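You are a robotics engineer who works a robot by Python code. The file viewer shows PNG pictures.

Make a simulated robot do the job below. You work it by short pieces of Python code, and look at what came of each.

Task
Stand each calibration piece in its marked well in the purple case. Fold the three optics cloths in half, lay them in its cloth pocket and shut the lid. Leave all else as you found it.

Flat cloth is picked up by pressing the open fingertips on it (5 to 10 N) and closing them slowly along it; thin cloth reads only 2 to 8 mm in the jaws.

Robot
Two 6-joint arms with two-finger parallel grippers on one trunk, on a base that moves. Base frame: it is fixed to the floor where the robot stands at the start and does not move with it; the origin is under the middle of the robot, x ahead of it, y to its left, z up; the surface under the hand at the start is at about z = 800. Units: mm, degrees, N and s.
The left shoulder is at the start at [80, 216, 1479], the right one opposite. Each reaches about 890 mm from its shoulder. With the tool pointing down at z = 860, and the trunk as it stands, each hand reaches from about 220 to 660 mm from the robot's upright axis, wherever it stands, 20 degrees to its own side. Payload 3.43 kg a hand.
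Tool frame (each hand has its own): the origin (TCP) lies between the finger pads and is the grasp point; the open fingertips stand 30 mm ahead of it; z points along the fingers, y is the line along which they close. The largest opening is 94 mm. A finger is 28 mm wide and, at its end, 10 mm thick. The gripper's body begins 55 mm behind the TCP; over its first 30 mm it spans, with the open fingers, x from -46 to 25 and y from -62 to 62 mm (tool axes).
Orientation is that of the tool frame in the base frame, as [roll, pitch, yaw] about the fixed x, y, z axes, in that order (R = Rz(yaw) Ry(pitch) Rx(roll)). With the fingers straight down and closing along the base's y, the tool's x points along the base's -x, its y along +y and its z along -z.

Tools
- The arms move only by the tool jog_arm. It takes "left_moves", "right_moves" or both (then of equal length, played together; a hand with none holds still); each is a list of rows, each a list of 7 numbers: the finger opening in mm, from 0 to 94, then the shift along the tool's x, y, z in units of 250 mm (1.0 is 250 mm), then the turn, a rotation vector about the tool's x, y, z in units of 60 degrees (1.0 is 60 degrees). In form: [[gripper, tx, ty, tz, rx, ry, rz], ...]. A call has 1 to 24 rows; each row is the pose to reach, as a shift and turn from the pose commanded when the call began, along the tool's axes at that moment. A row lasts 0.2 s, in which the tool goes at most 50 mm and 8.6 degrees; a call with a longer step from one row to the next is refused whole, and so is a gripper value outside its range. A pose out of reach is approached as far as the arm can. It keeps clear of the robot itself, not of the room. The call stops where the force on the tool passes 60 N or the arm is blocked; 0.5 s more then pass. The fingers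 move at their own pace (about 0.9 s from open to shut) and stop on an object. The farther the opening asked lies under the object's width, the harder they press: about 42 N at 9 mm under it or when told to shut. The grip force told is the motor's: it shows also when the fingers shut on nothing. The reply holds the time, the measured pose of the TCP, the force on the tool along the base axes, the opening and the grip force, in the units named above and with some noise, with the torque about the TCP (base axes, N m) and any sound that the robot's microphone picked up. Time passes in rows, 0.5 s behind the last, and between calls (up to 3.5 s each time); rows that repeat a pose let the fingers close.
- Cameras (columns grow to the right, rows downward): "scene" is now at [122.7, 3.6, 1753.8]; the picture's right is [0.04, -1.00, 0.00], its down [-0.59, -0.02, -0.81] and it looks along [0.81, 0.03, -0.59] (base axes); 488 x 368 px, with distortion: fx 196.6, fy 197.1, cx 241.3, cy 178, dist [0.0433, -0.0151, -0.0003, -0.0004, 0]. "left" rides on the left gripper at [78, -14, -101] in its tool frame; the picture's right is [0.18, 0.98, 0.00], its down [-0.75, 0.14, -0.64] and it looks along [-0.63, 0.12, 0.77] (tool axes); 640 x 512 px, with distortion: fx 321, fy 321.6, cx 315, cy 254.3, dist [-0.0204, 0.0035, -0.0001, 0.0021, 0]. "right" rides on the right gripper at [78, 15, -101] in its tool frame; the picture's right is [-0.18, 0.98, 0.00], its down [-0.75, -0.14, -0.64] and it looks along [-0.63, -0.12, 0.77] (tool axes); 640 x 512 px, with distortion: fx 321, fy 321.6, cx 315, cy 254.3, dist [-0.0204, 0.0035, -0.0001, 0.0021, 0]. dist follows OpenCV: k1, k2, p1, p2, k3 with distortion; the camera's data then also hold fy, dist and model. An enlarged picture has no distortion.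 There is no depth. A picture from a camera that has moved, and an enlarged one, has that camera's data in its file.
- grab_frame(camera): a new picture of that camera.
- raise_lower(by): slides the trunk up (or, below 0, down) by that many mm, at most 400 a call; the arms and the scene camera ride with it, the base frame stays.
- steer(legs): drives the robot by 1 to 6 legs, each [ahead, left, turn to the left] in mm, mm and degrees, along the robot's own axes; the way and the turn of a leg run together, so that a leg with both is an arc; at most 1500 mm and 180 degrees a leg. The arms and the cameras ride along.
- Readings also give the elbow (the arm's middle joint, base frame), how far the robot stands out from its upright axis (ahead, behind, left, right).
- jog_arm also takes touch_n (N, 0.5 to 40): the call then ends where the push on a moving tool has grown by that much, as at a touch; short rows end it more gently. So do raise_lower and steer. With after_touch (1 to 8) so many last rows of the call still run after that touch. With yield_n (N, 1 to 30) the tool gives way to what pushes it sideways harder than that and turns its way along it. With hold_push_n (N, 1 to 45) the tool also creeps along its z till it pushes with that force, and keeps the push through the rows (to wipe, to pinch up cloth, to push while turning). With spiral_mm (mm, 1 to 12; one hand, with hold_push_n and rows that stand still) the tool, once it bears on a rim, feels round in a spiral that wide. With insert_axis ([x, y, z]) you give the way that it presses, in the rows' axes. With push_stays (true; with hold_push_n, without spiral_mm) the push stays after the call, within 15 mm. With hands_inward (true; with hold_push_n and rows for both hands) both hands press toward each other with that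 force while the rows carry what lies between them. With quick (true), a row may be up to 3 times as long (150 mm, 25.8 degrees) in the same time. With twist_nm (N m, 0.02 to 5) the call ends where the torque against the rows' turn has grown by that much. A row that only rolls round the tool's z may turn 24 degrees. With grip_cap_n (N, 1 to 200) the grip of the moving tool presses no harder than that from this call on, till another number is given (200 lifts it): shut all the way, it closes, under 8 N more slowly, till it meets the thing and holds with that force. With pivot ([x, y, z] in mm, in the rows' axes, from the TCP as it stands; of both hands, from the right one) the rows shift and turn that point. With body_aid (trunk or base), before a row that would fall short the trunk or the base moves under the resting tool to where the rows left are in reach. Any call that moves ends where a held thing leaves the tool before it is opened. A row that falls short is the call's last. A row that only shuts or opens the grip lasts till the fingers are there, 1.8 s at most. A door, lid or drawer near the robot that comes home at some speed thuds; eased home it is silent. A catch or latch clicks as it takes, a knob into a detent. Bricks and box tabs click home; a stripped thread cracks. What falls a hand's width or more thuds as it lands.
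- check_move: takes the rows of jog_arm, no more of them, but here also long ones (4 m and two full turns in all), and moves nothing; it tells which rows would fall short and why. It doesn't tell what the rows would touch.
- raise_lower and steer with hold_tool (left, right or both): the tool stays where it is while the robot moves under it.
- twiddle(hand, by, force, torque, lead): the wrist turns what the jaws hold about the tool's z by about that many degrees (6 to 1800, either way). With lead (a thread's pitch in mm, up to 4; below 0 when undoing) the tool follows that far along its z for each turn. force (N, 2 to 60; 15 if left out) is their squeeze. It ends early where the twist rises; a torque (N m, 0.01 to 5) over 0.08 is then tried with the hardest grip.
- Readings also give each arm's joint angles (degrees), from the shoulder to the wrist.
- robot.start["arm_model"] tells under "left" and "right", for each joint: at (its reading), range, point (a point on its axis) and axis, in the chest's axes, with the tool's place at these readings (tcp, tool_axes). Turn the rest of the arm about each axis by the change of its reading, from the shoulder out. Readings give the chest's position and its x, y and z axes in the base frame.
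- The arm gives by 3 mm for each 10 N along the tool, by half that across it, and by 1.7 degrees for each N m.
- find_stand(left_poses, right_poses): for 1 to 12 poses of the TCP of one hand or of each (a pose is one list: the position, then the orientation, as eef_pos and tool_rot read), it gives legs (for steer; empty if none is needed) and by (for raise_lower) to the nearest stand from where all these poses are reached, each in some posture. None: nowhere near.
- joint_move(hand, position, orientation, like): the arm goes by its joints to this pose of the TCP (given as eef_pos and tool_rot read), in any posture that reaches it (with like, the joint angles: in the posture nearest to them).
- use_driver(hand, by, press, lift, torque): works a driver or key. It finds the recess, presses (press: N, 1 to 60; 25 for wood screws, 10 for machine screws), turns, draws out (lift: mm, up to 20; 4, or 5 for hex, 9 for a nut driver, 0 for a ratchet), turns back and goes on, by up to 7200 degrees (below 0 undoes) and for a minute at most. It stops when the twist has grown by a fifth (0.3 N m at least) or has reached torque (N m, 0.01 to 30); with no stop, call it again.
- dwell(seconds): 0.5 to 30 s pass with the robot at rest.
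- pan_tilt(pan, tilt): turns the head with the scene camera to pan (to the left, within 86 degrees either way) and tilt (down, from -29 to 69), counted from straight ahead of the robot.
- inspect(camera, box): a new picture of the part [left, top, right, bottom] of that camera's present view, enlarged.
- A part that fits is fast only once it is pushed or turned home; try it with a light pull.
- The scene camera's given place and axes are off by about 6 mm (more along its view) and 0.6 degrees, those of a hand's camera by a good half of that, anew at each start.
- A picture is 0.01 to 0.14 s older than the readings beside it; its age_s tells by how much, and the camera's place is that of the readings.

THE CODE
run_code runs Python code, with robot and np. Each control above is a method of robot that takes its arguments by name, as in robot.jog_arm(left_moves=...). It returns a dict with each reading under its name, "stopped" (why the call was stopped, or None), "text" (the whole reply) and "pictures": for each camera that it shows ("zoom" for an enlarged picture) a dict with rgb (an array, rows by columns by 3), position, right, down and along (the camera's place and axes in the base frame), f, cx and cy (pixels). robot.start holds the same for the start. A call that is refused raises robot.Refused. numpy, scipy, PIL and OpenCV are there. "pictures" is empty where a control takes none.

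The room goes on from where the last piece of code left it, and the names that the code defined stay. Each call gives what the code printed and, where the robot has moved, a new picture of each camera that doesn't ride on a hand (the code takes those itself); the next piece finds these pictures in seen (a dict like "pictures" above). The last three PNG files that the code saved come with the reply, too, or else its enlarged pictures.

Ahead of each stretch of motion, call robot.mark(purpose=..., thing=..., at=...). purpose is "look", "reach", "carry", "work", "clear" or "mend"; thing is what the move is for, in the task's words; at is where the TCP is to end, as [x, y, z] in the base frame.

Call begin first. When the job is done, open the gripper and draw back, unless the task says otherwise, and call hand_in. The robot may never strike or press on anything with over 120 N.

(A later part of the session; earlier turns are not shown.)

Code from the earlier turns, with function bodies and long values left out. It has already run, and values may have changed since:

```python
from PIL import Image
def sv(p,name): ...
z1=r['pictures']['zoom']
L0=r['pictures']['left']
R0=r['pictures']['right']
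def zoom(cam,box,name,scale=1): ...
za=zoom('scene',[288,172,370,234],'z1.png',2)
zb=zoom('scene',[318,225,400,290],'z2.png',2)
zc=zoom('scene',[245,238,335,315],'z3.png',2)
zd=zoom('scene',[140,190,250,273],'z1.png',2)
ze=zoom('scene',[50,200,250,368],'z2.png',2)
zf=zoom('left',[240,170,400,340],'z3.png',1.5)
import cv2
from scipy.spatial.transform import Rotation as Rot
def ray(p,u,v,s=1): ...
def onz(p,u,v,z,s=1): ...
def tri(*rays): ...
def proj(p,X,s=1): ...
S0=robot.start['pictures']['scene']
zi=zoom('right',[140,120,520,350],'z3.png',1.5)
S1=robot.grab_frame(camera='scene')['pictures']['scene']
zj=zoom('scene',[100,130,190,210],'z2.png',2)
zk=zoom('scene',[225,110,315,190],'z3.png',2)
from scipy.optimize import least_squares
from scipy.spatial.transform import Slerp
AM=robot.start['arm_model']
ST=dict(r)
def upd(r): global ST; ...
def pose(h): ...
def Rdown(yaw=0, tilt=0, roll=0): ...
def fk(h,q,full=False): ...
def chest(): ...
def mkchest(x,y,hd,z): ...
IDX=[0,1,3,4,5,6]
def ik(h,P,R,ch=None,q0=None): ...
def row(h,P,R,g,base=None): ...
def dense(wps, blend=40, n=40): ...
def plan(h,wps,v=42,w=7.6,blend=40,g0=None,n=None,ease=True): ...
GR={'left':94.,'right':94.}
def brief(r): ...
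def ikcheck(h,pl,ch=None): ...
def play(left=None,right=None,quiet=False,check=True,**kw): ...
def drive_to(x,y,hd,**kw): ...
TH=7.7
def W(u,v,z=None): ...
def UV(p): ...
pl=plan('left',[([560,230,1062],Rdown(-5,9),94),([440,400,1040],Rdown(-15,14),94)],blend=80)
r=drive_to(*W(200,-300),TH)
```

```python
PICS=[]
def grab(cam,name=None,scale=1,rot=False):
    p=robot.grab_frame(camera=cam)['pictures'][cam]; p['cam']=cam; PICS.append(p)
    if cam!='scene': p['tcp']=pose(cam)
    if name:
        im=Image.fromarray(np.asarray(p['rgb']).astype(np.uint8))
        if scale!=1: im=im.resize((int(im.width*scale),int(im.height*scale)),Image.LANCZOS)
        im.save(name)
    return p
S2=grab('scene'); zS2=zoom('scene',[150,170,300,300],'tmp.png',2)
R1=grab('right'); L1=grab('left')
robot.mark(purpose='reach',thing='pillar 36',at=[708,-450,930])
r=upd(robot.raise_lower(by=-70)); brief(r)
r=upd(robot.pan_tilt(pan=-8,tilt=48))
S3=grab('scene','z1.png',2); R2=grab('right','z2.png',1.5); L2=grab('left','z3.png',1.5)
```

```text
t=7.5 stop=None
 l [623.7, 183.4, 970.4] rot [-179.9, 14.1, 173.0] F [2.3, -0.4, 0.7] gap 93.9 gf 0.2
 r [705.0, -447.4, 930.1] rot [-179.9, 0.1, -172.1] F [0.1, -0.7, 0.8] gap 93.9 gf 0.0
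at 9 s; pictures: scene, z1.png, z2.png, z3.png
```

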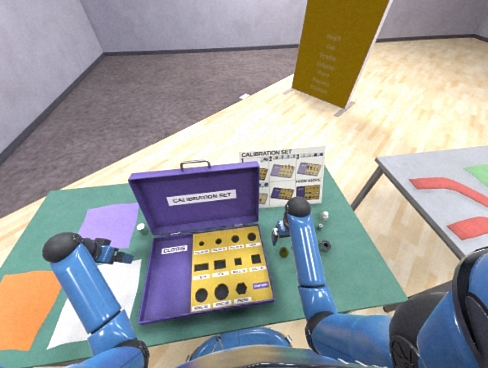

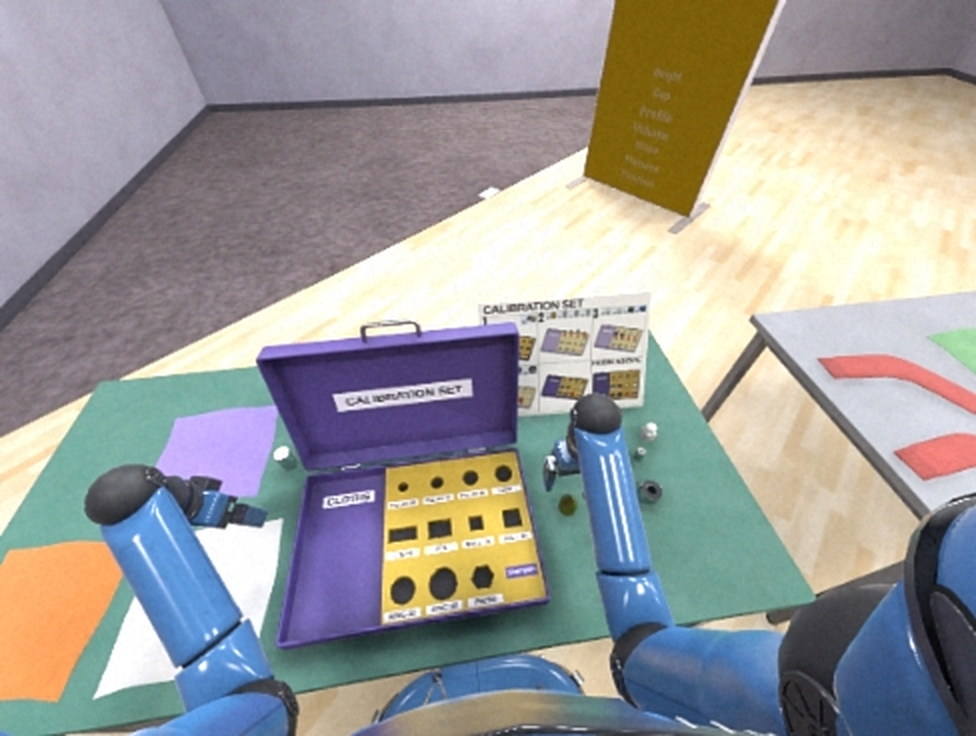

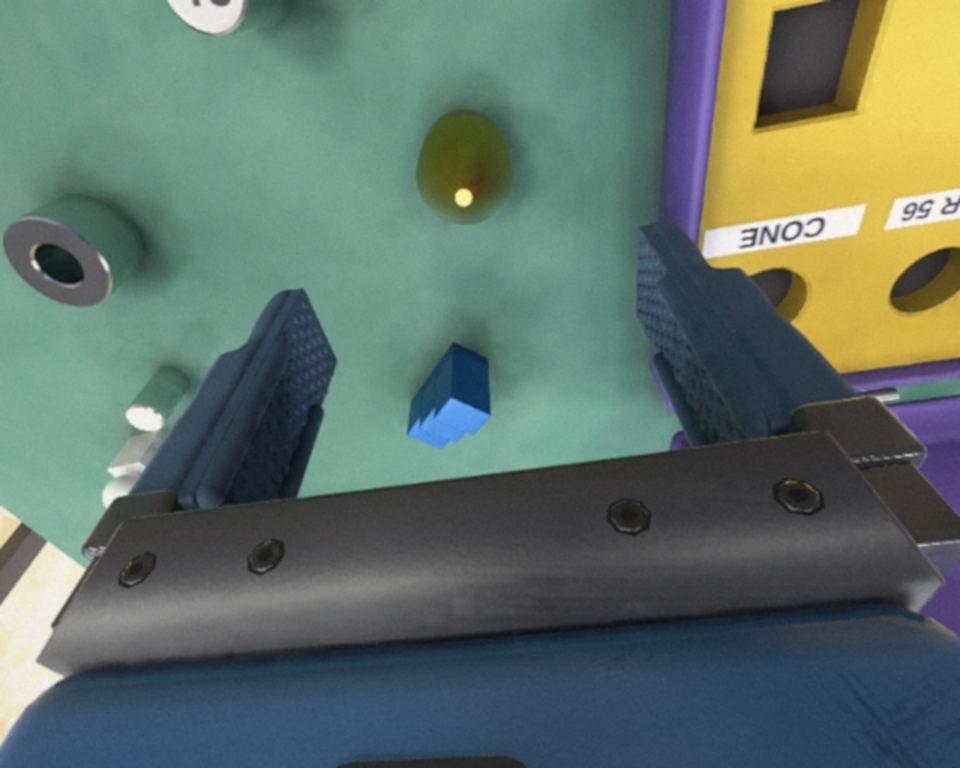

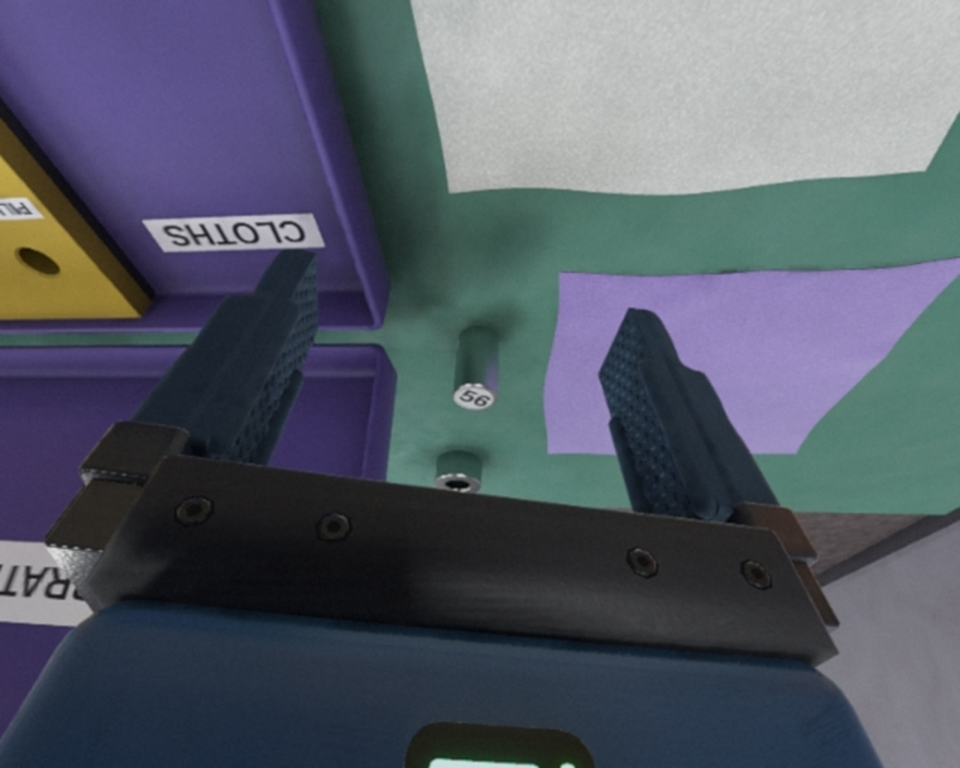

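```python
zS3=zoom('scene',[185,218,285,318],'z1.png',2.5)
zS4=zoom('scene',[170,300,320,368],'z2.png',2)
Image.fromarray(R1['rgb']).resize((960,768),Image.LANCZOS).save('z3.png')
print(zS3['rgb'].shape)
```

```text
(372, 488, 3)
at 9 s; pictures: z1.png, z2.png, z3.png
```

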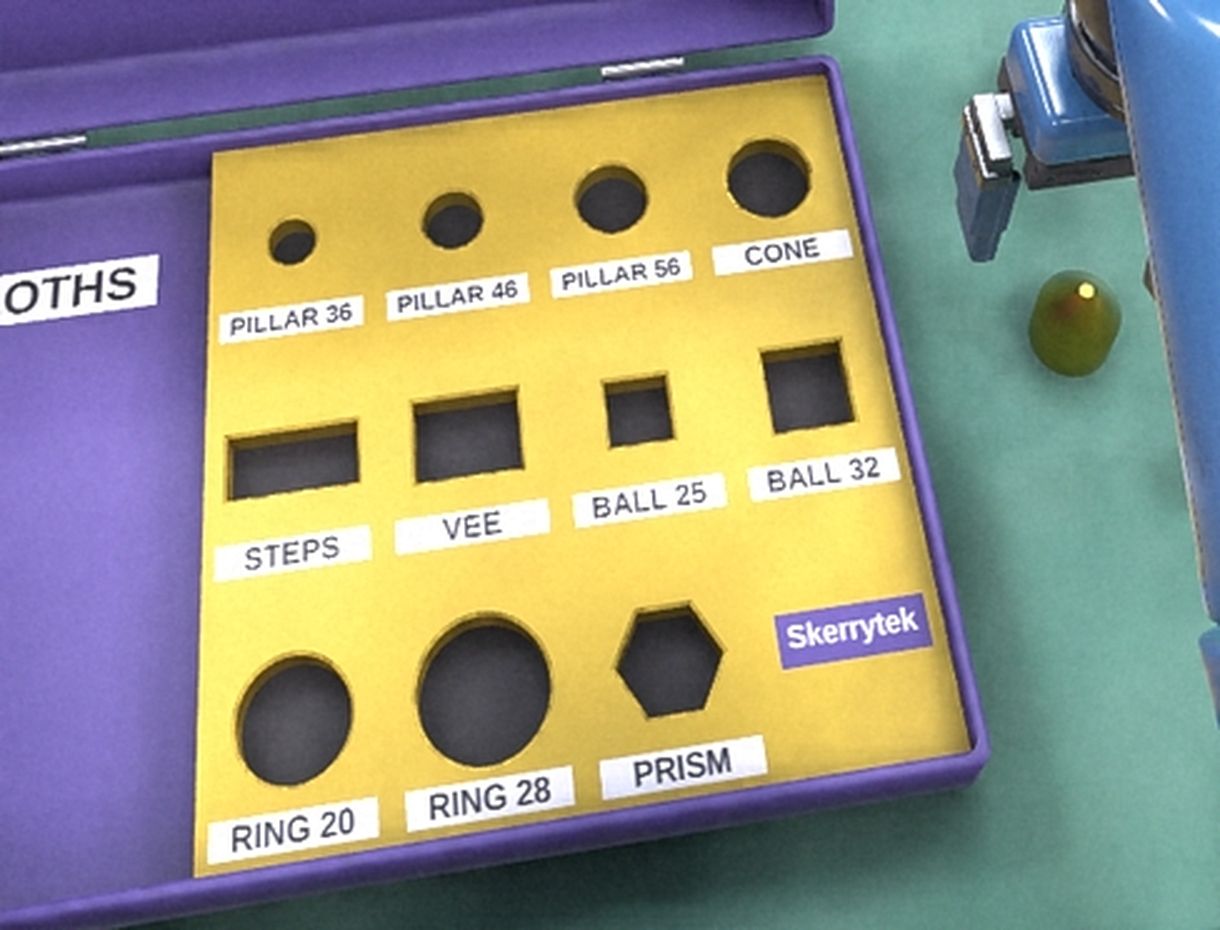

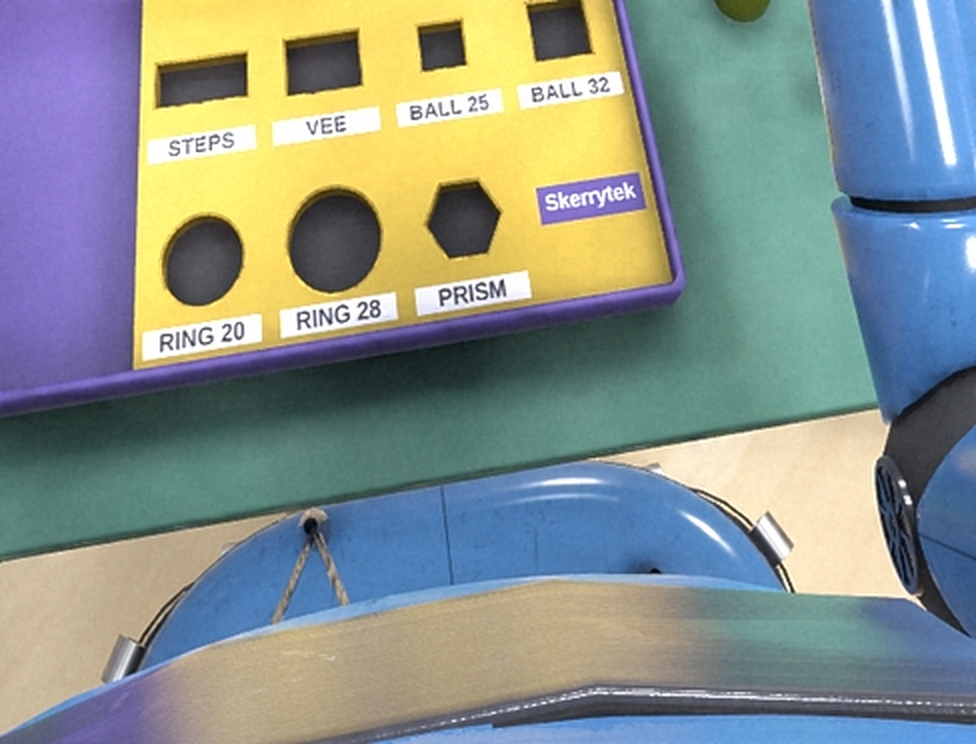

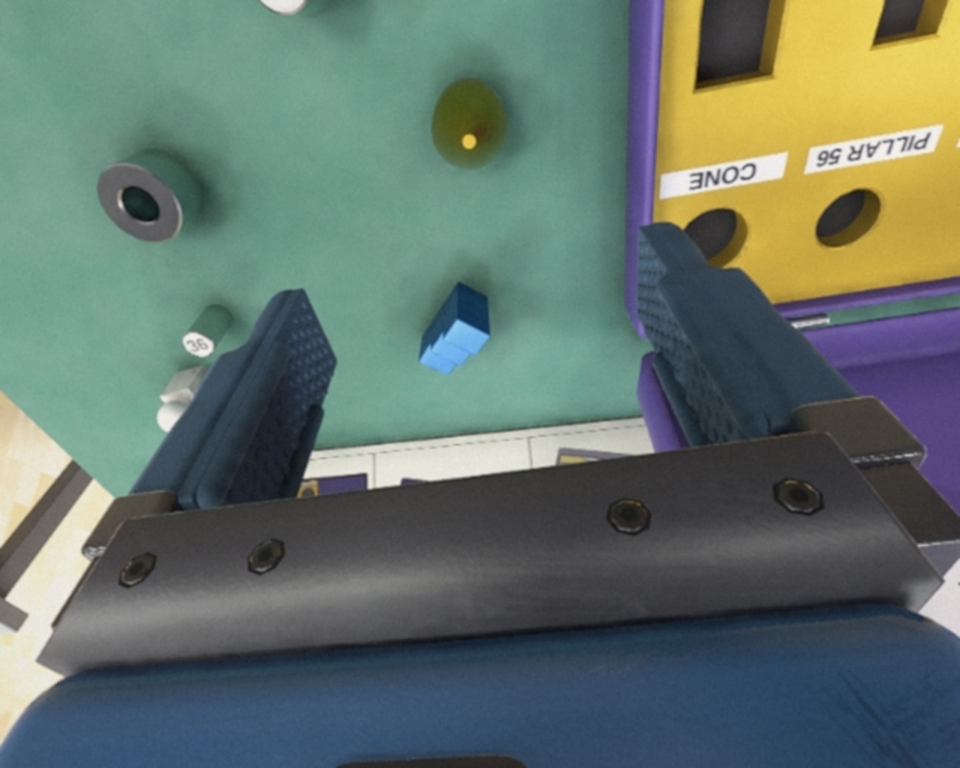

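```python
def overlay(p,pts,name,s=1,col=(255,0,0),lines=None):
    im=np.array(Image.fromarray(np.asarray(p['rgb']).astype(np.uint8)).resize((int(p['rgb'].shape[1]*s),int(p['rgb'].shape[0]*s)),Image.LANCZOS)).copy()
    if pts is not None and len(pts):
        for u,v in proj(p,pts,s): cv2.circle(im,(int(round(u*16)),int(round(v*16))),32,col,-1,cv2.LINE_AA,4)
    for l in (lines or []):
        cv2.polylines(im,[np.round(proj(p,l,s)*16).astype(np.int32)],False,col,1,cv2.LINE_AA,4)
    Image.fromarray(im).save(name)
P,R=pose('right')
def tp(h,x): P,R=pose(h); return P+np.array(x,float)@R.T
fa=zoom('right',[150,180,250,260],'z1.png',1.5); fb=zoom('right',[400,135,500,215],'z2.png',1.5)
pts=[[x,y,z] for x in(-14,-7,0,7,14) for y in(-47,47) for z in(30,15,0)]
overlay(fa,tp('right',pts),'z1.png',1.5); overlay(fb,tp('right',pts),'z2.png',1.5)
zR2=zoom('right',[240,50,380,162],'z3.png',1.5)
```

```text
at 9 s; pictures: z1.png, z2.png, z3.png
```

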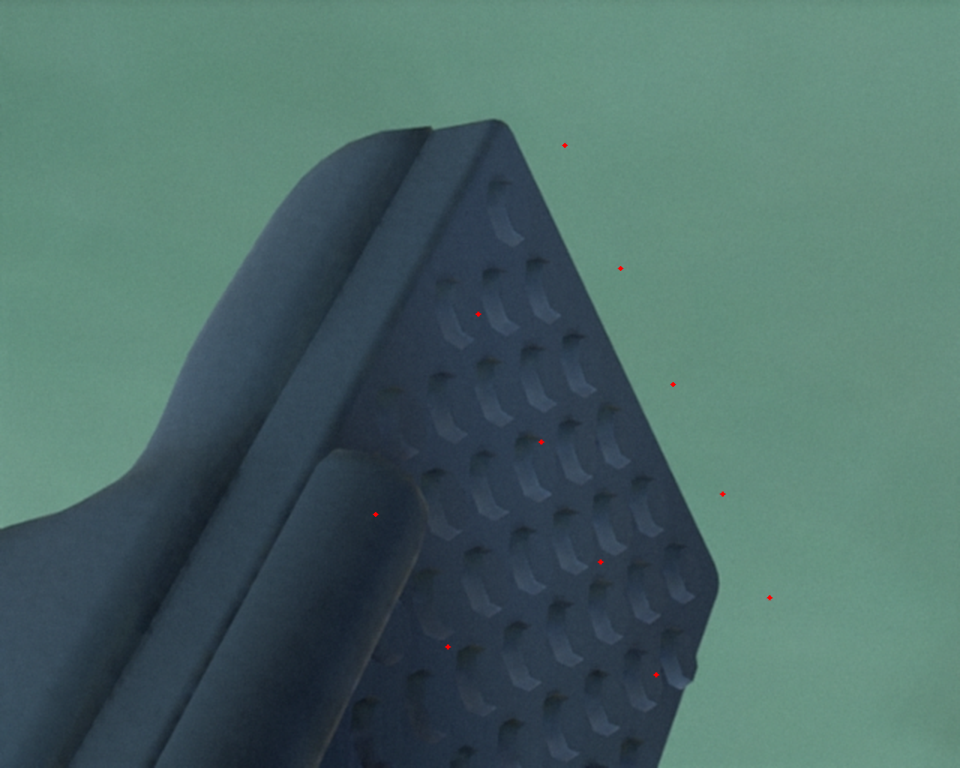

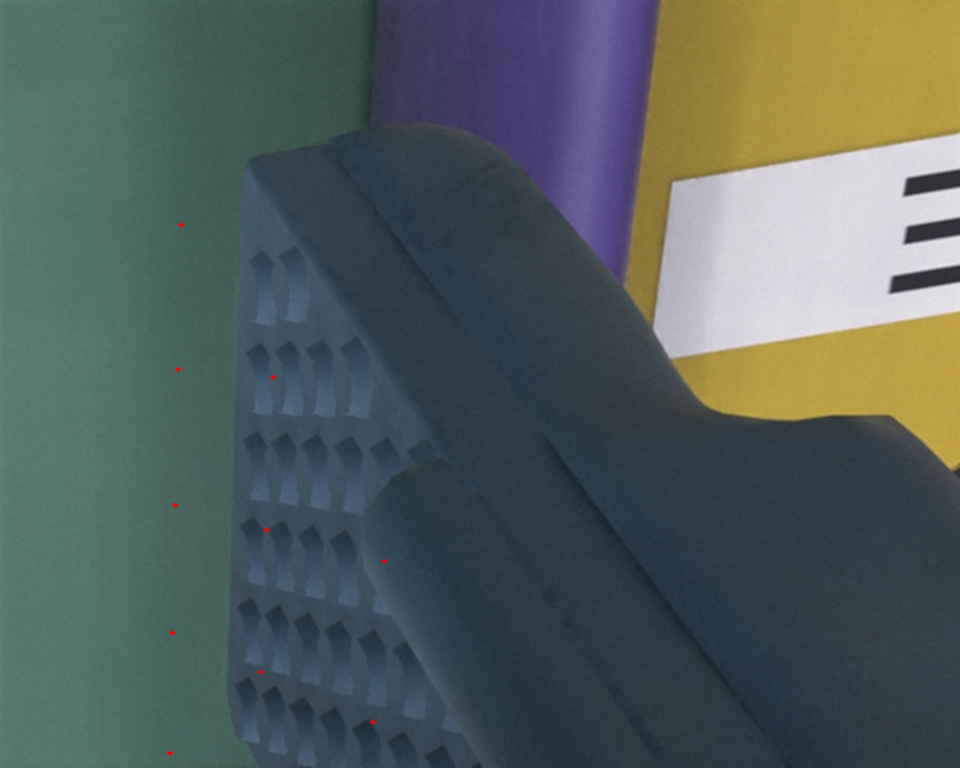

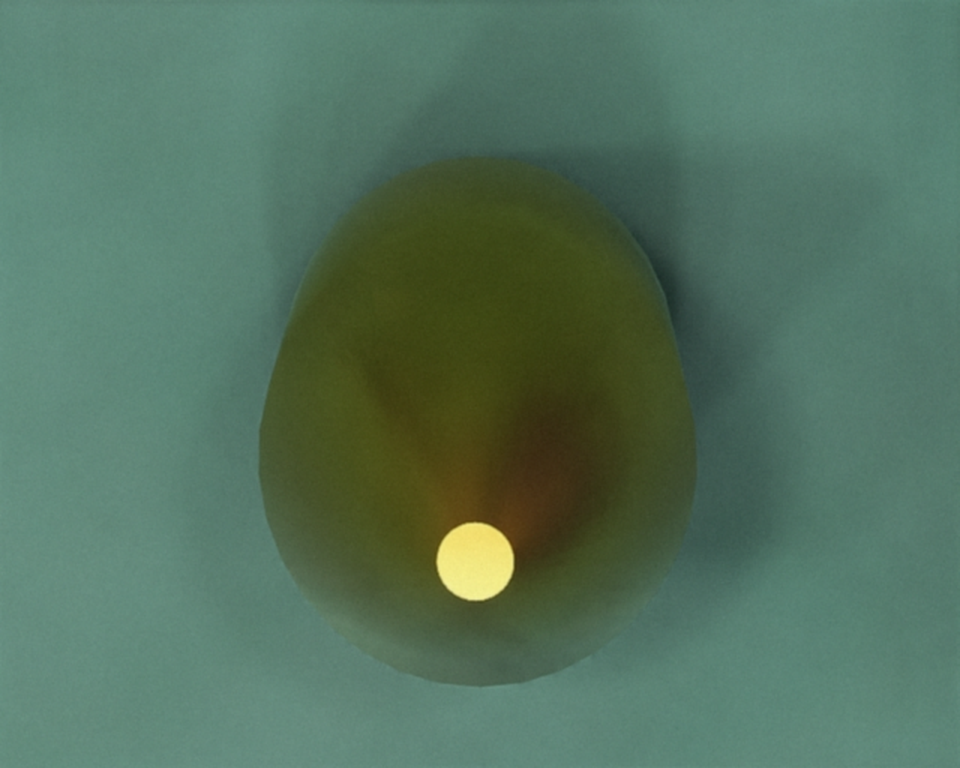

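```python
COR={'scene':np.zeros(6),'left':np.zeros(6),'right':np.zeros(6)}
def cc(p,cam=None,cor=None):
    cam=cam or p['cam']; c=COR[cam] if cor is None else cor
    Rc=np.stack([p['right'],p['down'],p['along']],1).astype(float)
    U_,_,Vt=np.linalg.svd(Rc); Rc=U_@Vt
    q=dict(p); q['position']=np.array(p['position'],float)+Rc@c[:3]
    Rn=Rc@Rot.from_rotvec(np.radians(c[3:])).as_matrix()
    q['right'],q['down'],q['along']=Rn[:,0],Rn[:,1],Rn[:,2]
    return q
for p in (S0,S1,z1,za,zb,zc,zd,ze,zj,zk,zS2,zS3,zS4): p['cam']='scene'
for p in (L0,zf): p['cam']='left'
for p in (R0,zi,fa,fb,zR2): p['cam']='right'
_zoom=zoom
def zoom(cam,box,name='tmp.png',scale=1):
    z=_zoom(cam,box,name,scale); z['cam']=cam
    if cam!='scene': z['tcp']=pose(cam)
    return z
def proj(p,X,s=1):
    X=np.atleast_2d(np.array(X,float))-np.array(p['position'])
    zc_=np.maximum(X@np.array(p['along']),1e-3); x=X@np.array(p['right'])/zc_; y=X@np.array(p['down'])/zc_
    if p.get('dist') is not None:
        k1,k2,p1,p2,k3=p['dist']; r2=np.minimum(x*x+y*y,3.0); f=1+k1*r2+k2*r2*r2
        x,y=x*f+2*p1*x*y+p2*(r2+2*x*x), y*f+p1*(r2+2*y*y)+2*p2*x*y
    uv=np.stack([p['f']*x+p['cx'],p.get('fy',p['f'])*y+p['cy']],1)
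    return (uv+0.5)*s-0.5
def Wv(u,v,z):
    c,s=np.cos(np.radians(TH)),np.sin(np.radians(TH)); u=np.asarray(u,float);v=np.asarray(v,float)
    return np.stack([c*u-s*v,s*u+c*v,np.zeros_like(u)+z],-1)
def rect(p,z,u0,u1,v0,v1,res=0.4,corr=True):
    # picture from above: row 0 is u1 (far), column 0 is v1 (left)
    q=cc(p) if corr else p
    us=np.arange(u1,u0,-res); vs=np.arange(v1,v0,-res); Vv,Uu=np.meshgrid(vs,us)
    uv=proj(q,Wv(Uu,Vv,z).reshape(-1,3)).reshape(len(us),len(vs),2).astype(np.float32)
    return cv2.remap(np.ascontiguousarray(p['rgb']).astype(np.uint8),uv[...,0],uv[...,1],cv2.INTER_CUBIC,borderValue=(0,0,0))
def grid(im,u1,v1,res,step=20):
    im=im.copy(); H,Wd=im.shape[:2]
    for u in np.arange(np.floor(u1/step)*step,u1-H*res,-step):
        y=int(round((u1-u)/res)); cv2.line(im,(0,y),(8,y),(255,0,0),1); cv2.putText(im,'%d'%u,(10,y+4),0,0.35,(255,0,0),1)
    for v in np.arange(np.floor(v1/step)*step,v1-Wd*res,-step):
        x=int(round((v1-v)/res)); cv2.line(im,(x,0),(x,8),(255,0,0),1); cv2.putText(im,'%d'%v,(x-14,20),0,0.35,(255,0,0),1)
    return im
B=(440,790,-490,-130)
Image.fromarray(grid(rect(zS3,828,*B),790,-130,.4)).save('z1.png')
ims=[cv2.resize(rect(p,828,*B),None,fx=.5,fy=.5,interpolation=cv2.INTER_AREA) for p in (zc,zS2,R0,R1,R2,L0)]
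Image.fromarray(np.vstack([np.hstack(ims[:3]),np.hstack(ims[3:])])).save('z2.png')
```

```text
at 9 s; pictures: z1.png, z2.png
```

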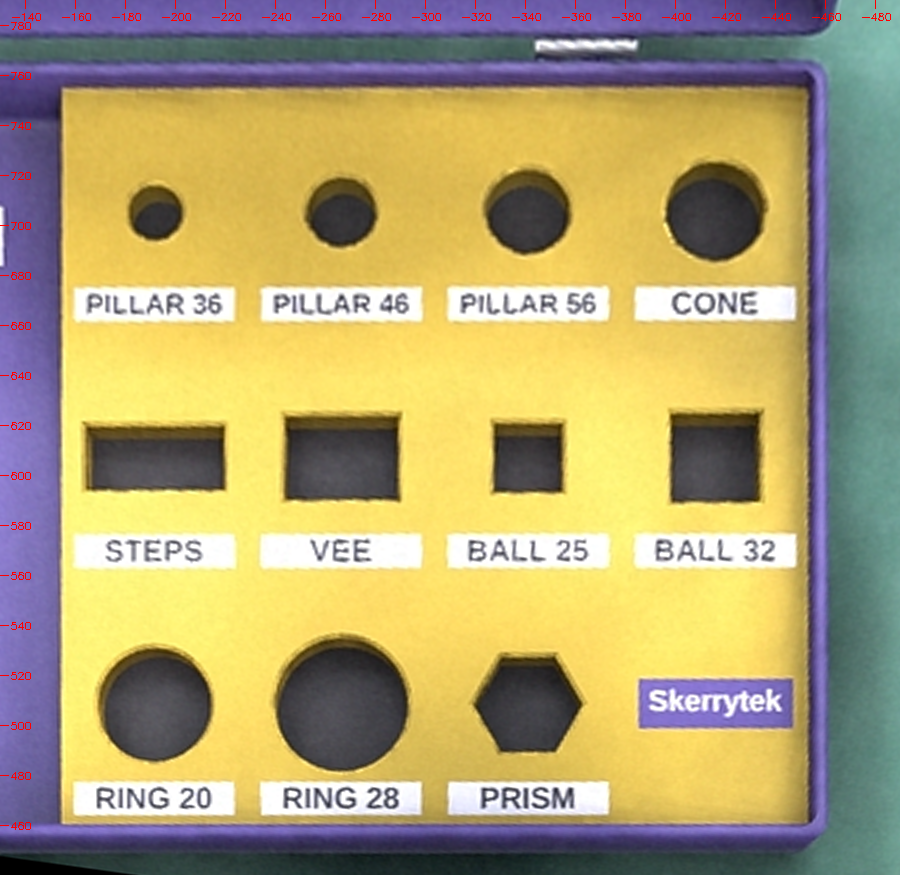

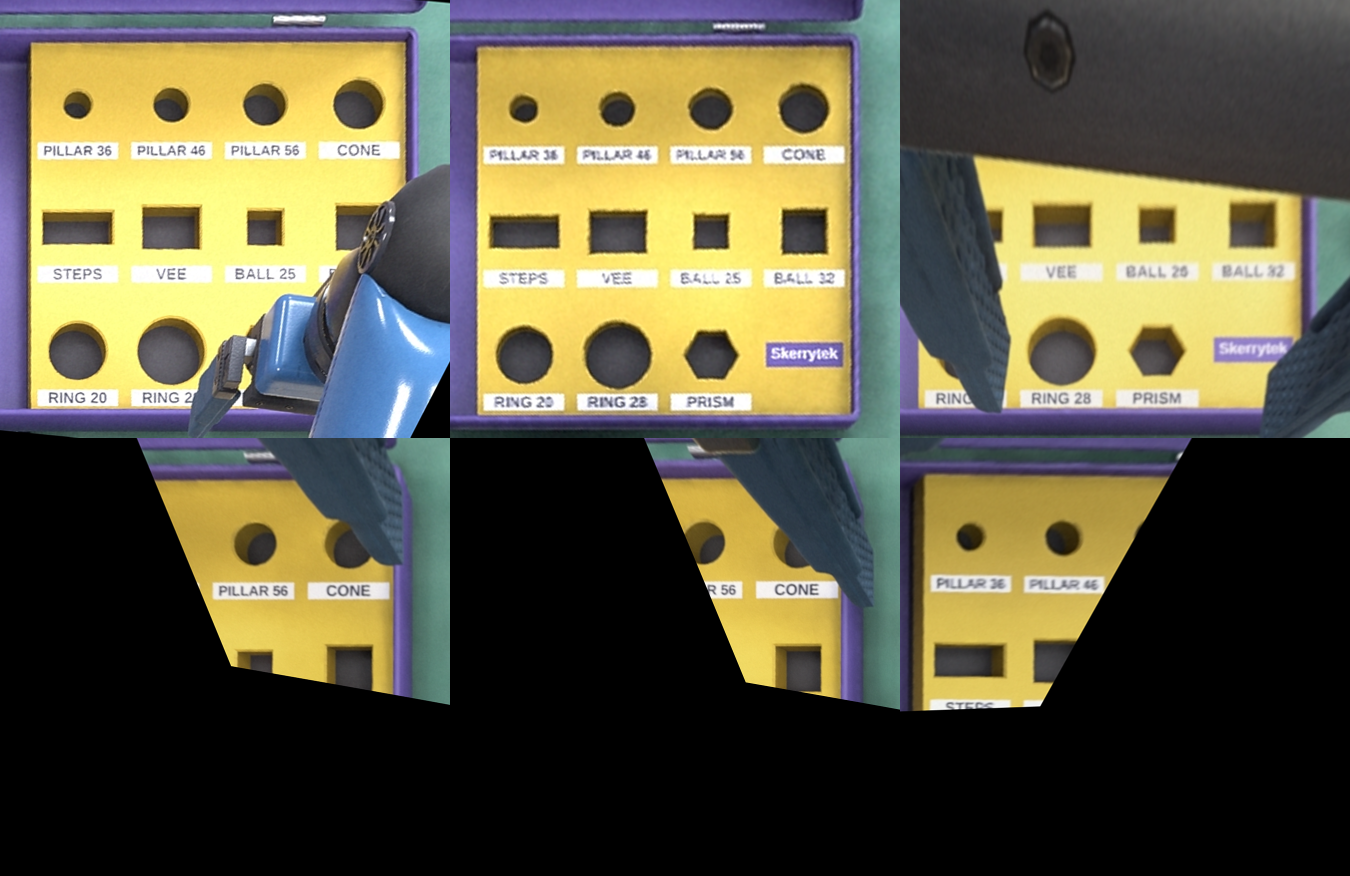

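```python
RES=0.4
REF=rect(zS3,828,*B,corr=False)
def chan(im): return cv2.GaussianBlur(im[...,2].astype(np.float32),(0,0),1.2)
FE={}
for i,u in enumerate((669,570,471)):
    for j,v in enumerate((-191,-266,-341,-416)):
        uu=509 if (i,j)==(2,3) else u
        for k,dv in enumerate((17,-17)): FE['f%d%d%d'%(i,j,k)]=(uu,v+dv)
HU,HV=int(9.5/RES),int(18/RES)
def templ(n):
    u,v=FE[n]; y=int(round((B[1]-u)/RES)); x=int(round((B[3]-v)/RES)); return chan(REF)[y-HU:y+HU+1,x-HV:x+HV+1]
TPL={n:templ(n) for n in FE}
FE={n:(B[1]-int(round((B[1]-u)/RES))*RES,B[3]-int(round((B[3]-v)/RES))*RES) for n,(u,v) in FE.items()}
PT={n:W(*FE[n],828) for n in FE}
ZF=828.
def match(p,srch=14,thr=0.8):
    out={}; q=cc(p); H,Wd=p['rgb'].shape[:2]
    for n in FE:
        u,v,z=UV(PT[n]); 
        cs=proj(q,Wv([u+9,u+9,u-9,u-9],[v+17,v-17,v+17,v-17],z))
        if ((Wv(u,v,z)-q['position'])@q['along']<20) or cs.min()<1 or cs[:,0].max()>Wd-2 or cs[:,1].max()>H-2: continue
        k=int(srch/RES); u1=u+(HU+k)*RES; v1=v+(HV+k)*RES
        im=chan(rect(p,z,u-(HU+k+.5)*RES,u1,v-(HV+k+.5)*RES,v1,RES))
        m=cv2.matchTemplate(im,TPL[n],cv2.TM_CCOEFF_NORMED); _,mx,_,(x,y)=cv2.minMaxLoc(m)
        if mx<thr or x in(0,m.shape[1]-1) or y in(0,m.shape[0]-1): continue
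        sx=0.5*(m[y,x-1]-m[y,x+1])/(m[y,x-1]-2*m[y,x]+m[y,x+1]); sy=0.5*(m[y-1,x]-m[y+1,x])/(m[y-1,x]-2*m[y,x]+m[y+1,x])
        uu=u1-(y+sy+HU)*RES; vv=v1-(x+sx+HV)*RES
        out[n]=(proj(q,Wv(uu,vv,z))[0],mx,uu-u,vv-v)
    return out
OBS=[] # (pic, stand, name, uv, sigma_px)
def addmatch(p,stand,sig=0.5,**kw):
    m=match(p,**kw)
    for n,(uv,mx,du,dv) in m.items(): OBS.append((p,stand,n,uv,sig))
    return m
for nm,p,sd in (('zS3',zS3,1),('zS4',zS4,1),('zc',zc,0),('zk',zk,0),('zS2',zS2,1),('R0',R0,0),('zi',zi,0),('R1',R1,1),('R2',R2,1),('L0',L0,0),('L1',L1,1),('L2',L2,1)):
    m=addmatch(p,sd); print(nm,len(m),[(n,round(float(a[1]),2),round(a[2],1),round(a[3],1)) for n,a in list(m.items())[::max(1,len(m)//4)]])
fla=zoom('left',[135,130,235,270],'z1.png',1.5); flb=zoom('left',[380,180,480,280],'z2.png',1.5)
overlay(fla,tp('left',pts),'z1.png',1.5); overlay(flb,tp('left',pts),'z2.png',1.5)
zR3=zoom('right',[250,215,350,305],'z3.png',1.5)
```

```text
zS3 24 [('f000', 1.0, np.float64(0.0), np.float64(-0.0)), ('f030', 1.0, np.float64(0.0), np.float64(-0.0)), ('f120', 1.0, np.float64(0.0), np.float64(-0.0)), ('f210', 1.0, np.float64(0.0), np.float64(-0.0))]
zS4 16 [('f100', 0.98, np.float64(-0.2), np.float64(0.1)), ('f120', 0.98, np.float64(-0.2), np.float64(0.2)), ('f200', 0.99, np.float64(-0.1), np.float64(0.2)), ('f220', 0.99, np.float64(-0.1), np.float64(0.1))]
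zc 17 [('f000', 0.98, np.float64(1.1), np.float64(-0.4)), ('f020', 0.98, np.float64(1.1), np.float64(-0.9)), ('f100', 0.98, np.float64(1.1), np.float64(-0.5)), ('f120', 0.98, np.float64(1.1), np.float64(-1.0)), ('f210', 0.98, np.float64(1.1), np.float64(-0.9))]
zk 6 [('f020', 0.99, np.float64(-3.2), np.float64(5.7)), ('f021', 0.98, np.float64(-3.2), np.float64(5.8)), ('f030', 0.98, np.float64(-3.2), np.float64(5.9)), ('f110', 0.99, np.float64(-2.8), np.float64(5.2)), ('f111', 0.98, np.float64(-2.8), np.float64(5.3)), ('f120', 0.97, np.float64(-2.8), np.float64(5.5))]
zS2 24 [('f000', 0.96, np.float64(-2.4), np.float64(2.6)), ('f030', 0.98, np.float64(-2.4), np.float64(2.7)), ('f120', 0.95, np.float64(-2.4), np.float64(2.5)), ('f210', 0.96, np.float64(-2.4), np.float64(2.4))]
R0 13 [('f110', 0.95, np.float64(2.6), np.float64(7.4)), ('f121', 0.92, np.float64(2.9), np.float64(5.1)), ('f200', 0.9, np.float64(0.3), np.float64(9.3)), ('f220', 0.9, np.float64(0.5), np.float64(5.7)), ('f231', 0.87, np.float64(2.3), np.float64(3.2))]
zi 13 [('f110', 0.98, np.float64(3.0), np.float64(7.7)), ('f121', 0.98, np.float64(3.3), np.float64(5.3)), ('f200', 0.92, np.float64(0.7), np.float64(9.5)), ('f220', 0.94, np.float64(0.9), np.float64(5.9)), ('f231', 0.88, np.float64(2.4), np.float64(3.3))]
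R1 4 [('f020', 0.99, np.float64(-0.8), np.float64(8.8)), ('f021', 0.98, np.float64(-0.8), np.float64(8.3)), ('f030', 0.99, np.float64(-0.8), np.float64(7.5)), ('f031', 0.99, np.float64(-0.9), np.float64(7.1))]
R2 2 [('f030', 0.99, np.float64(0.0), np.float64(8.9)), ('f031', 0.98, np.float64(0.0), np.float64(8.3))]
L0 3 [('f000', 0.96, np.float64(5.4), np.float64(5.1)), ('f001', 0.95, np.float64(5.0), np.float64(5.0)), ('f010', 0.96, np.float64(4.5), np.float64(5.1))]
L1 1 [('f000', 0.96, np.float64(6.2), np.float64(3.6))]
L2 0 []
at 9 s; pictures: z1.png, z2.png, z3.png
```

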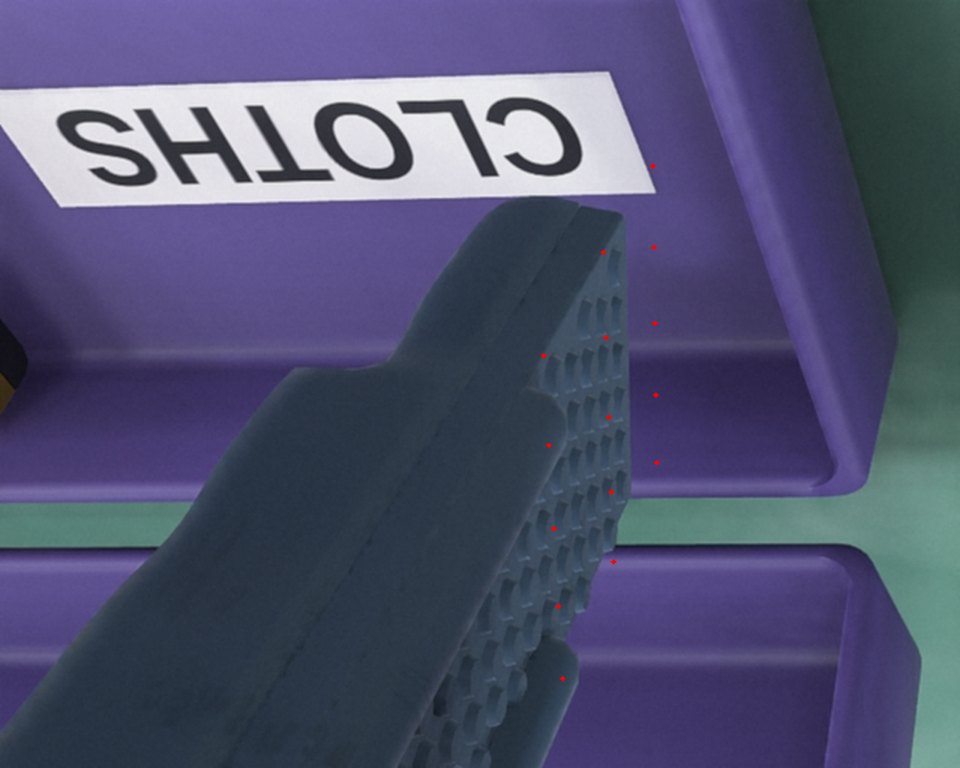

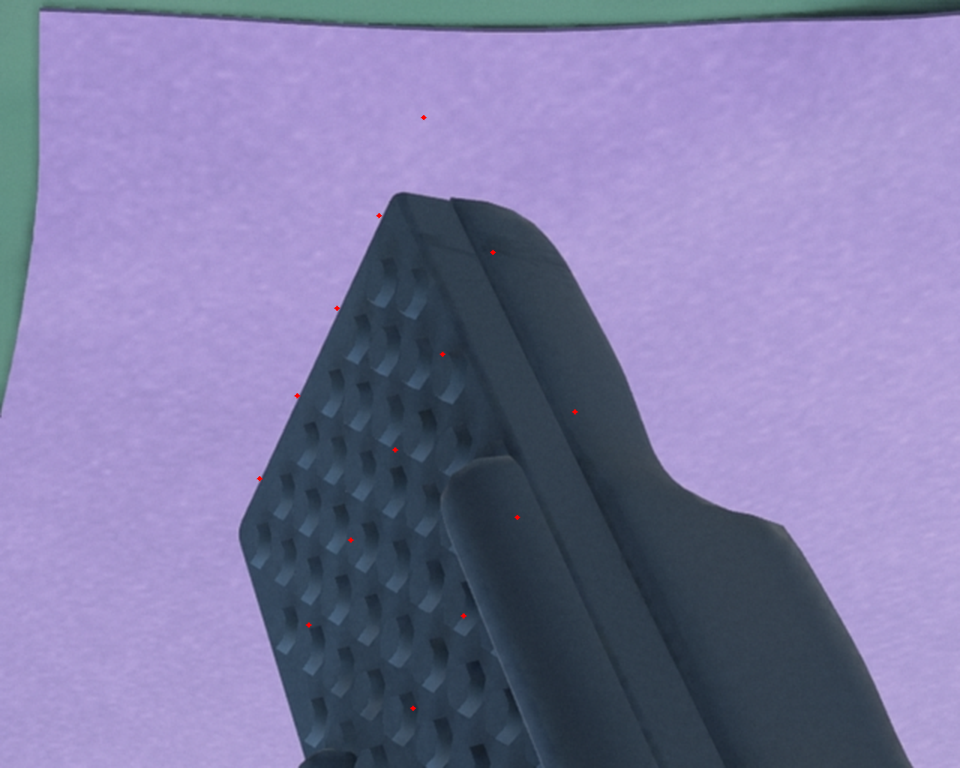

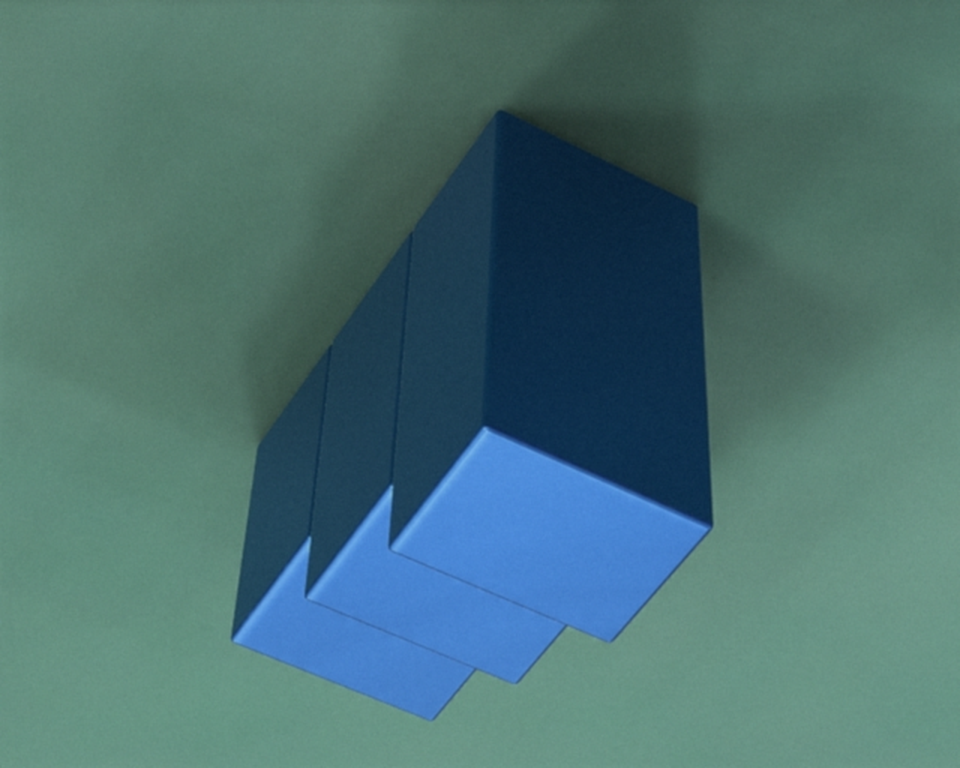

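```python
def addpt(n,*lst):
    rs=[]
    for p,sd,u,v,s in lst:
        uv=(np.array([u,v],float)+.5)/s-.5; OBS.append((p,sd,n,uv,max(0.7,1.5*p['f']/1500))); rs.append(ray(cc(p),*uv))
    if n not in PT: PT[n]=tri(*rs)[0]
addpt('conetip',(zR2,1,475,561,1.5),(R1,1,469,141,1.5),(zS3,1,1086,290,2.5),(zb,0,275,428,2))
addpt('st_bnr',(zR3,1,500,110,1.5),(R1,1,460,282,1.5),(zb,0,196,296,2))
addpt('st_bnl',(zR3,1,697,206,1.5),(R1,1,487,296,1.5),(zb,0,145,272,2))
addpt('st_tnr',(zR3,1,485,427,1.5),(R1,1,459,319,1.5),(zb,0,222,236,2))
addpt('st_tnl',(zR3,1,712,526,1.5),(R1,1,490,333,1.5),(zb,0,168,211,2))
addpt('st_tfr',(zR3,1,232,640,1.5),(R1,1,419,362,1.5),(zb,0,242,183,2))
addpt('st_tfl',(zR3,1,433,720,1.5),(R1,1,446,375,1.5),(zb,0,193,159,2))
addpt('p36top',(zb,0,575,229,2),(R1,1,198,344,1.5),(R2,1,145,417,1.5))
addpt('r28top',(zb,0,663,413,2),(R1,1,140,202,1.5),(R2,1,58,260,1.5))
addpt('p56top',(zf,0,507,321,1.5),(L2,1,474,398,1.5),(zj,0,491,455,2))
addpt('cl_nl',(fla,1,610,72,1.5),(L0,0,259,138,1),(zj,0,751,577,2))
addpt('cl_fl',(fla,1,655,192,1.5),(L0,0,260,156,1),(zj,0,735,545,2))
addpt('cl_fr',(fla,1,61,207,1.5),(L0,0,174,151,1),(zj,0,915,459,2))
addpt('lil_nr',(flb,1,40,10,1.5),(zf,0,709,49,1.5),(zj,0,468,640,2))
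addpt('wh_fr',(L2,1,449,193,1.5),(zj,0,621,663,2),(zd,0,668,681,2),(L0,0,327,134,1))
fa['tcp']=fb['tcp']=pose('right')
FING=[(fa,(507,118),(1,-1)),(fa,(720,580),(-1,-1)),(fb,(247,157),(1,1)),(fb,(227,710),(-1,1)),(fla,(624,213),(1,-1)),(fla,(631,497),(-1,-1)),(flb,(398,191),(1,1)),(flb,(238,533),(-1,1))]
STANDS={0:np.zeros(3)}
def ba(verbose=True,ref=1):
    global ZF
    names=sorted(set(o[2] for o in OBS)); fn=[n for n in names if n in FE]; on=[n for n in names if n not in FE]
    groups={}
    for p,sd,n,uv,sg in OBS: groups.setdefault(id(p),[p,sd,[],[],[]]); g=groups[id(p)]; g[2].append(n); g[3].append(uv); g[4].append(sg)
    sds=sorted(set(o[1] for o in OBS)-{ref})
    # one small pose error for each distinct camera place (arm reckoning, head joints)
    keys=sorted(set((g[0]['cam'],)+tuple(np.round(np.array(g[0]['position'])/2)) for g in groups.values()))
    for g in groups.values(): g.append(keys.index((g[0]['cam'],)+tuple(np.round(np.array(g[0]['position'])/2))))
    F0=np.array([FE[n] for n in fn]); Fc=np.array([570.,-303.])
    def unpack(x):
        cor={c:x[6*i:6*i+6] for i,c in enumerate(('scene','left','right'))}; k=18
        fg=x[k:k+3]; k+=3; hp=x[k:k+9]; k+=9
        d=(F0-Fc)/150; w=1+d@hp[6:8]/150; uvp=Fc+(F0-Fc+d@hp[:4].reshape(2,2))/w[:,None]+hp[4:6]
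        P={n:Wv(a[0],a[1],hp[8]) for n,a in zip(fn,uvp)}
        for n in on: P[n]=x[k:k+3]; k+=3
        S={ref:np.zeros(3)}
        for s in sds: S[s]=x[k:k+3]; k+=3
        return cor,fg,hp,P,S,x[k:].reshape(-1,6)
    def f(x):
        cor,fg,hp,P,S,E=unpack(x); out=[]
        for p,sd,ns,uv,sg,ki in groups.values():
            X=np.array([P[n] for n in ns]); s=S[sd]
            X=X+np.c_[s[0]-np.radians(s[2])*(X[:,1]+250),s[1]+np.radians(s[2])*(X[:,0]-650),np.zeros(len(X))]
            out.append(((proj(cc(p,cor=cor[p['cam']]+E[ki]),X)-np.array(uv))/np.array(sg)[:,None]).ravel())
        for p,uv,(sx,sy) in FING:
            P_,R_=p['tcp']; X=P_+R_@np.array([sx*fg[0],sy*fg[1],fg[2]])
            out.append((proj(cc(p,cor=cor[p['cam']]),X,1.5)[0]-uv)/4)
        out+= [cor['scene']/np.array([4,4,8,.5,.5,.5]),cor['left']/np.array([2.5,2.5,4,.3,.3,.3]),cor['right']/np.array([2.5,2.5,4,.3,.3,.3]),(fg-[14,47,30])/.7]
        for s in sds: out.append(S[s]/np.array([3,3,.3]))
        for k_,e in zip(keys,E): out.append(e/(np.array([1,1,1,.12,.12,.12]) if k_[0]=='scene' else np.array([.5,.5,.5,.08,.08,.08])))
        out.append(np.array([hp[1]+hp[2],hp[0]-hp[3],hp[6],hp[7]])/1.0)
        return np.concatenate(out)
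    x0=np.r_[COR['scene'],COR['left'],COR['right'],14,47,30,np.zeros(8),ZF,np.concatenate([PT[n] for n in on]),np.zeros(3*len(sds)),np.zeros(6*len(keys))]
    s=least_squares(f,x0,loss='soft_l1',f_scale=2,max_nfev=25,x_scale='jac')
    cor,fg,hp,P,S,E=unpack(s.x); COR.update(cor); PT.update(P); ZF=hp[8]; STANDS.update(S)
    global HP; HP=hp
    if verbose:
        print('rms',np.sqrt(np.mean(s.fun**2)),'n',len(s.fun)); print({k:np.round(v,2).tolist() for k,v in cor.items()}); print('fing',fg,'plate',np.round(hp,2).tolist(),'stands',{k:np.round(v,2).tolist() for k,v in S.items()})
        for n in on: print(n,UV(P[n]))
    return s
def plate(u,v):
    d=(np.array([u,v])-[570.,-303.]); w=1+d/150@HP[6:8]/150; a=np.array([570.,-303.])+(d+d/150@HP[:4].reshape(2,2))/w+HP[4:6]
    return Wv(a[0],a[1],HP[8])
s=ba()
```

```text
rms 0.3668585545926295 n 444
{'scene': [-2.0, -0.84, -3.28, 0.15, -0.09, 0.32], 'left': [2.34, -3.4, -1.72, -0.06, -0.13, -0.4], 'right': [-0.45, 1.27, 5.68, 0.06, 0.12, 0.29]}
fing [13.8 47.8 29.5] plate [0.35, -0.48, 0.68, 0.22, 2.1, 5.51, -0.14, -0.18, 830.36] stands {1: [0.0, 0.0, 0.0], 0: [-0.04, 0.99, 0.02]}
cl_fl [724.8 -10.7 803.4]
cl_fr [ 724.6 -121.9  802.8]
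cl_nl [701.2 -10.6 802.8]
conetip [ 624.5 -538.4  852.4]
lil_nr [754.  138.6 798.6]
p36top [ 717.  -740.4  832.2]
p56top [818.3  80.4 855.1]
r28top [ 625.  -723.1  829.5]
st_bnl [ 735.1 -546.4  802.1]
st_bnr [ 719.9 -563.6  802.1]
st_tfl [ 775.4 -582.   830.6]
st_tfr [ 760.6 -599.7  829.8]
st_tnl [ 734.8 -546.2  849.5]
st_tnr [ 719.6 -563.5  849.6]
wh_fr [693.5  72.4 798.8]
at 9 s; pictures: none, as the robot has not moved
```

```python
WELL={n:plate(u,v) for n,(u,v) in dict(p36=(705.3,-192.2),p46=(705.4,-266.6),p56=(705.5,-341.3),cone=(705.6,-416.4),steps=(607.2,-192.1),vee=(607.3,-266.7),b25=(607.5,-341.5),b32=(607.6,-416.4),r20=(508.5,-192),r28=(508.7,-266.7),prism=(508.8,-341.3)).items()}
WREF=dict(p36=(705.3,-192.2),p46=(705.4,-266.6),p56=(705.5,-341.3),cone=(705.6,-416.4),steps=(607.2,-192.1),vee=(607.3,-266.7),b25=(607.5,-341.5),b32=(607.6,-416.4),r20=(508.5,-192),r28=(508.7,-266.7),prism=(508.8,-341.3))
for n in WELL: print(n,UV(WELL[n]))
def circ(c,d,z,n=48):
    a=np.linspace(0,2*np.pi,n+1); return np.c_[c[0]+d/2*np.cos(a),c[1]+d/2*np.sin(a),np.full(n+1,z)]
def box(c,a,b,z,hd=0):
    t=np.radians(TH+hd); e1=np.array([np.cos(t),np.sin(t),0]); e2=np.array([-np.sin(t),np.cos(t),0]); c=np.array([c[0],c[1],z])
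    return np.array([c+i*a/2*e1+j*b/2*e2 for i,j in((1,1),(1,-1),(-1,-1),(-1,1),(1,1))])
ct=PT['conetip']
overlay(cc(zR2),None,'z1.png',1.5,lines=[circ(ct,36,800),circ(ct,36,828),circ(ct,6,ct[2])])
zR4=zoom('right',[470,0,640,136])
overlay(cc(zR4),None,'z2.png',1.5,lines=[box(WELL['b32'],37,37,ZF),box(WELL['b32'],35,35,ZF-15)])
zS5=zoom('scene',[120,150,270,240],'z3.png',2)
```

```text
p36 [ 708.5 -186.8  830.4]
p46 [ 708.1 -261.4  830.4]
p56 [ 707.8 -336.3  830.4]
cone [ 707.5 -411.5  830.4]
steps [ 609.9 -186.4  830.4]
vee [ 609.7 -261.2  830.4]
b25 [ 609.5 -336.2  830.4]
b32 [ 609.2 -411.1  830.4]
r20 [ 510.9 -186.1  830.4]
r28 [ 510.8 -260.9  830.4]
prism [ 510.6 -335.6  830.4]
at 9 s; pictures: tmp.png, z2.png, z3.png
```

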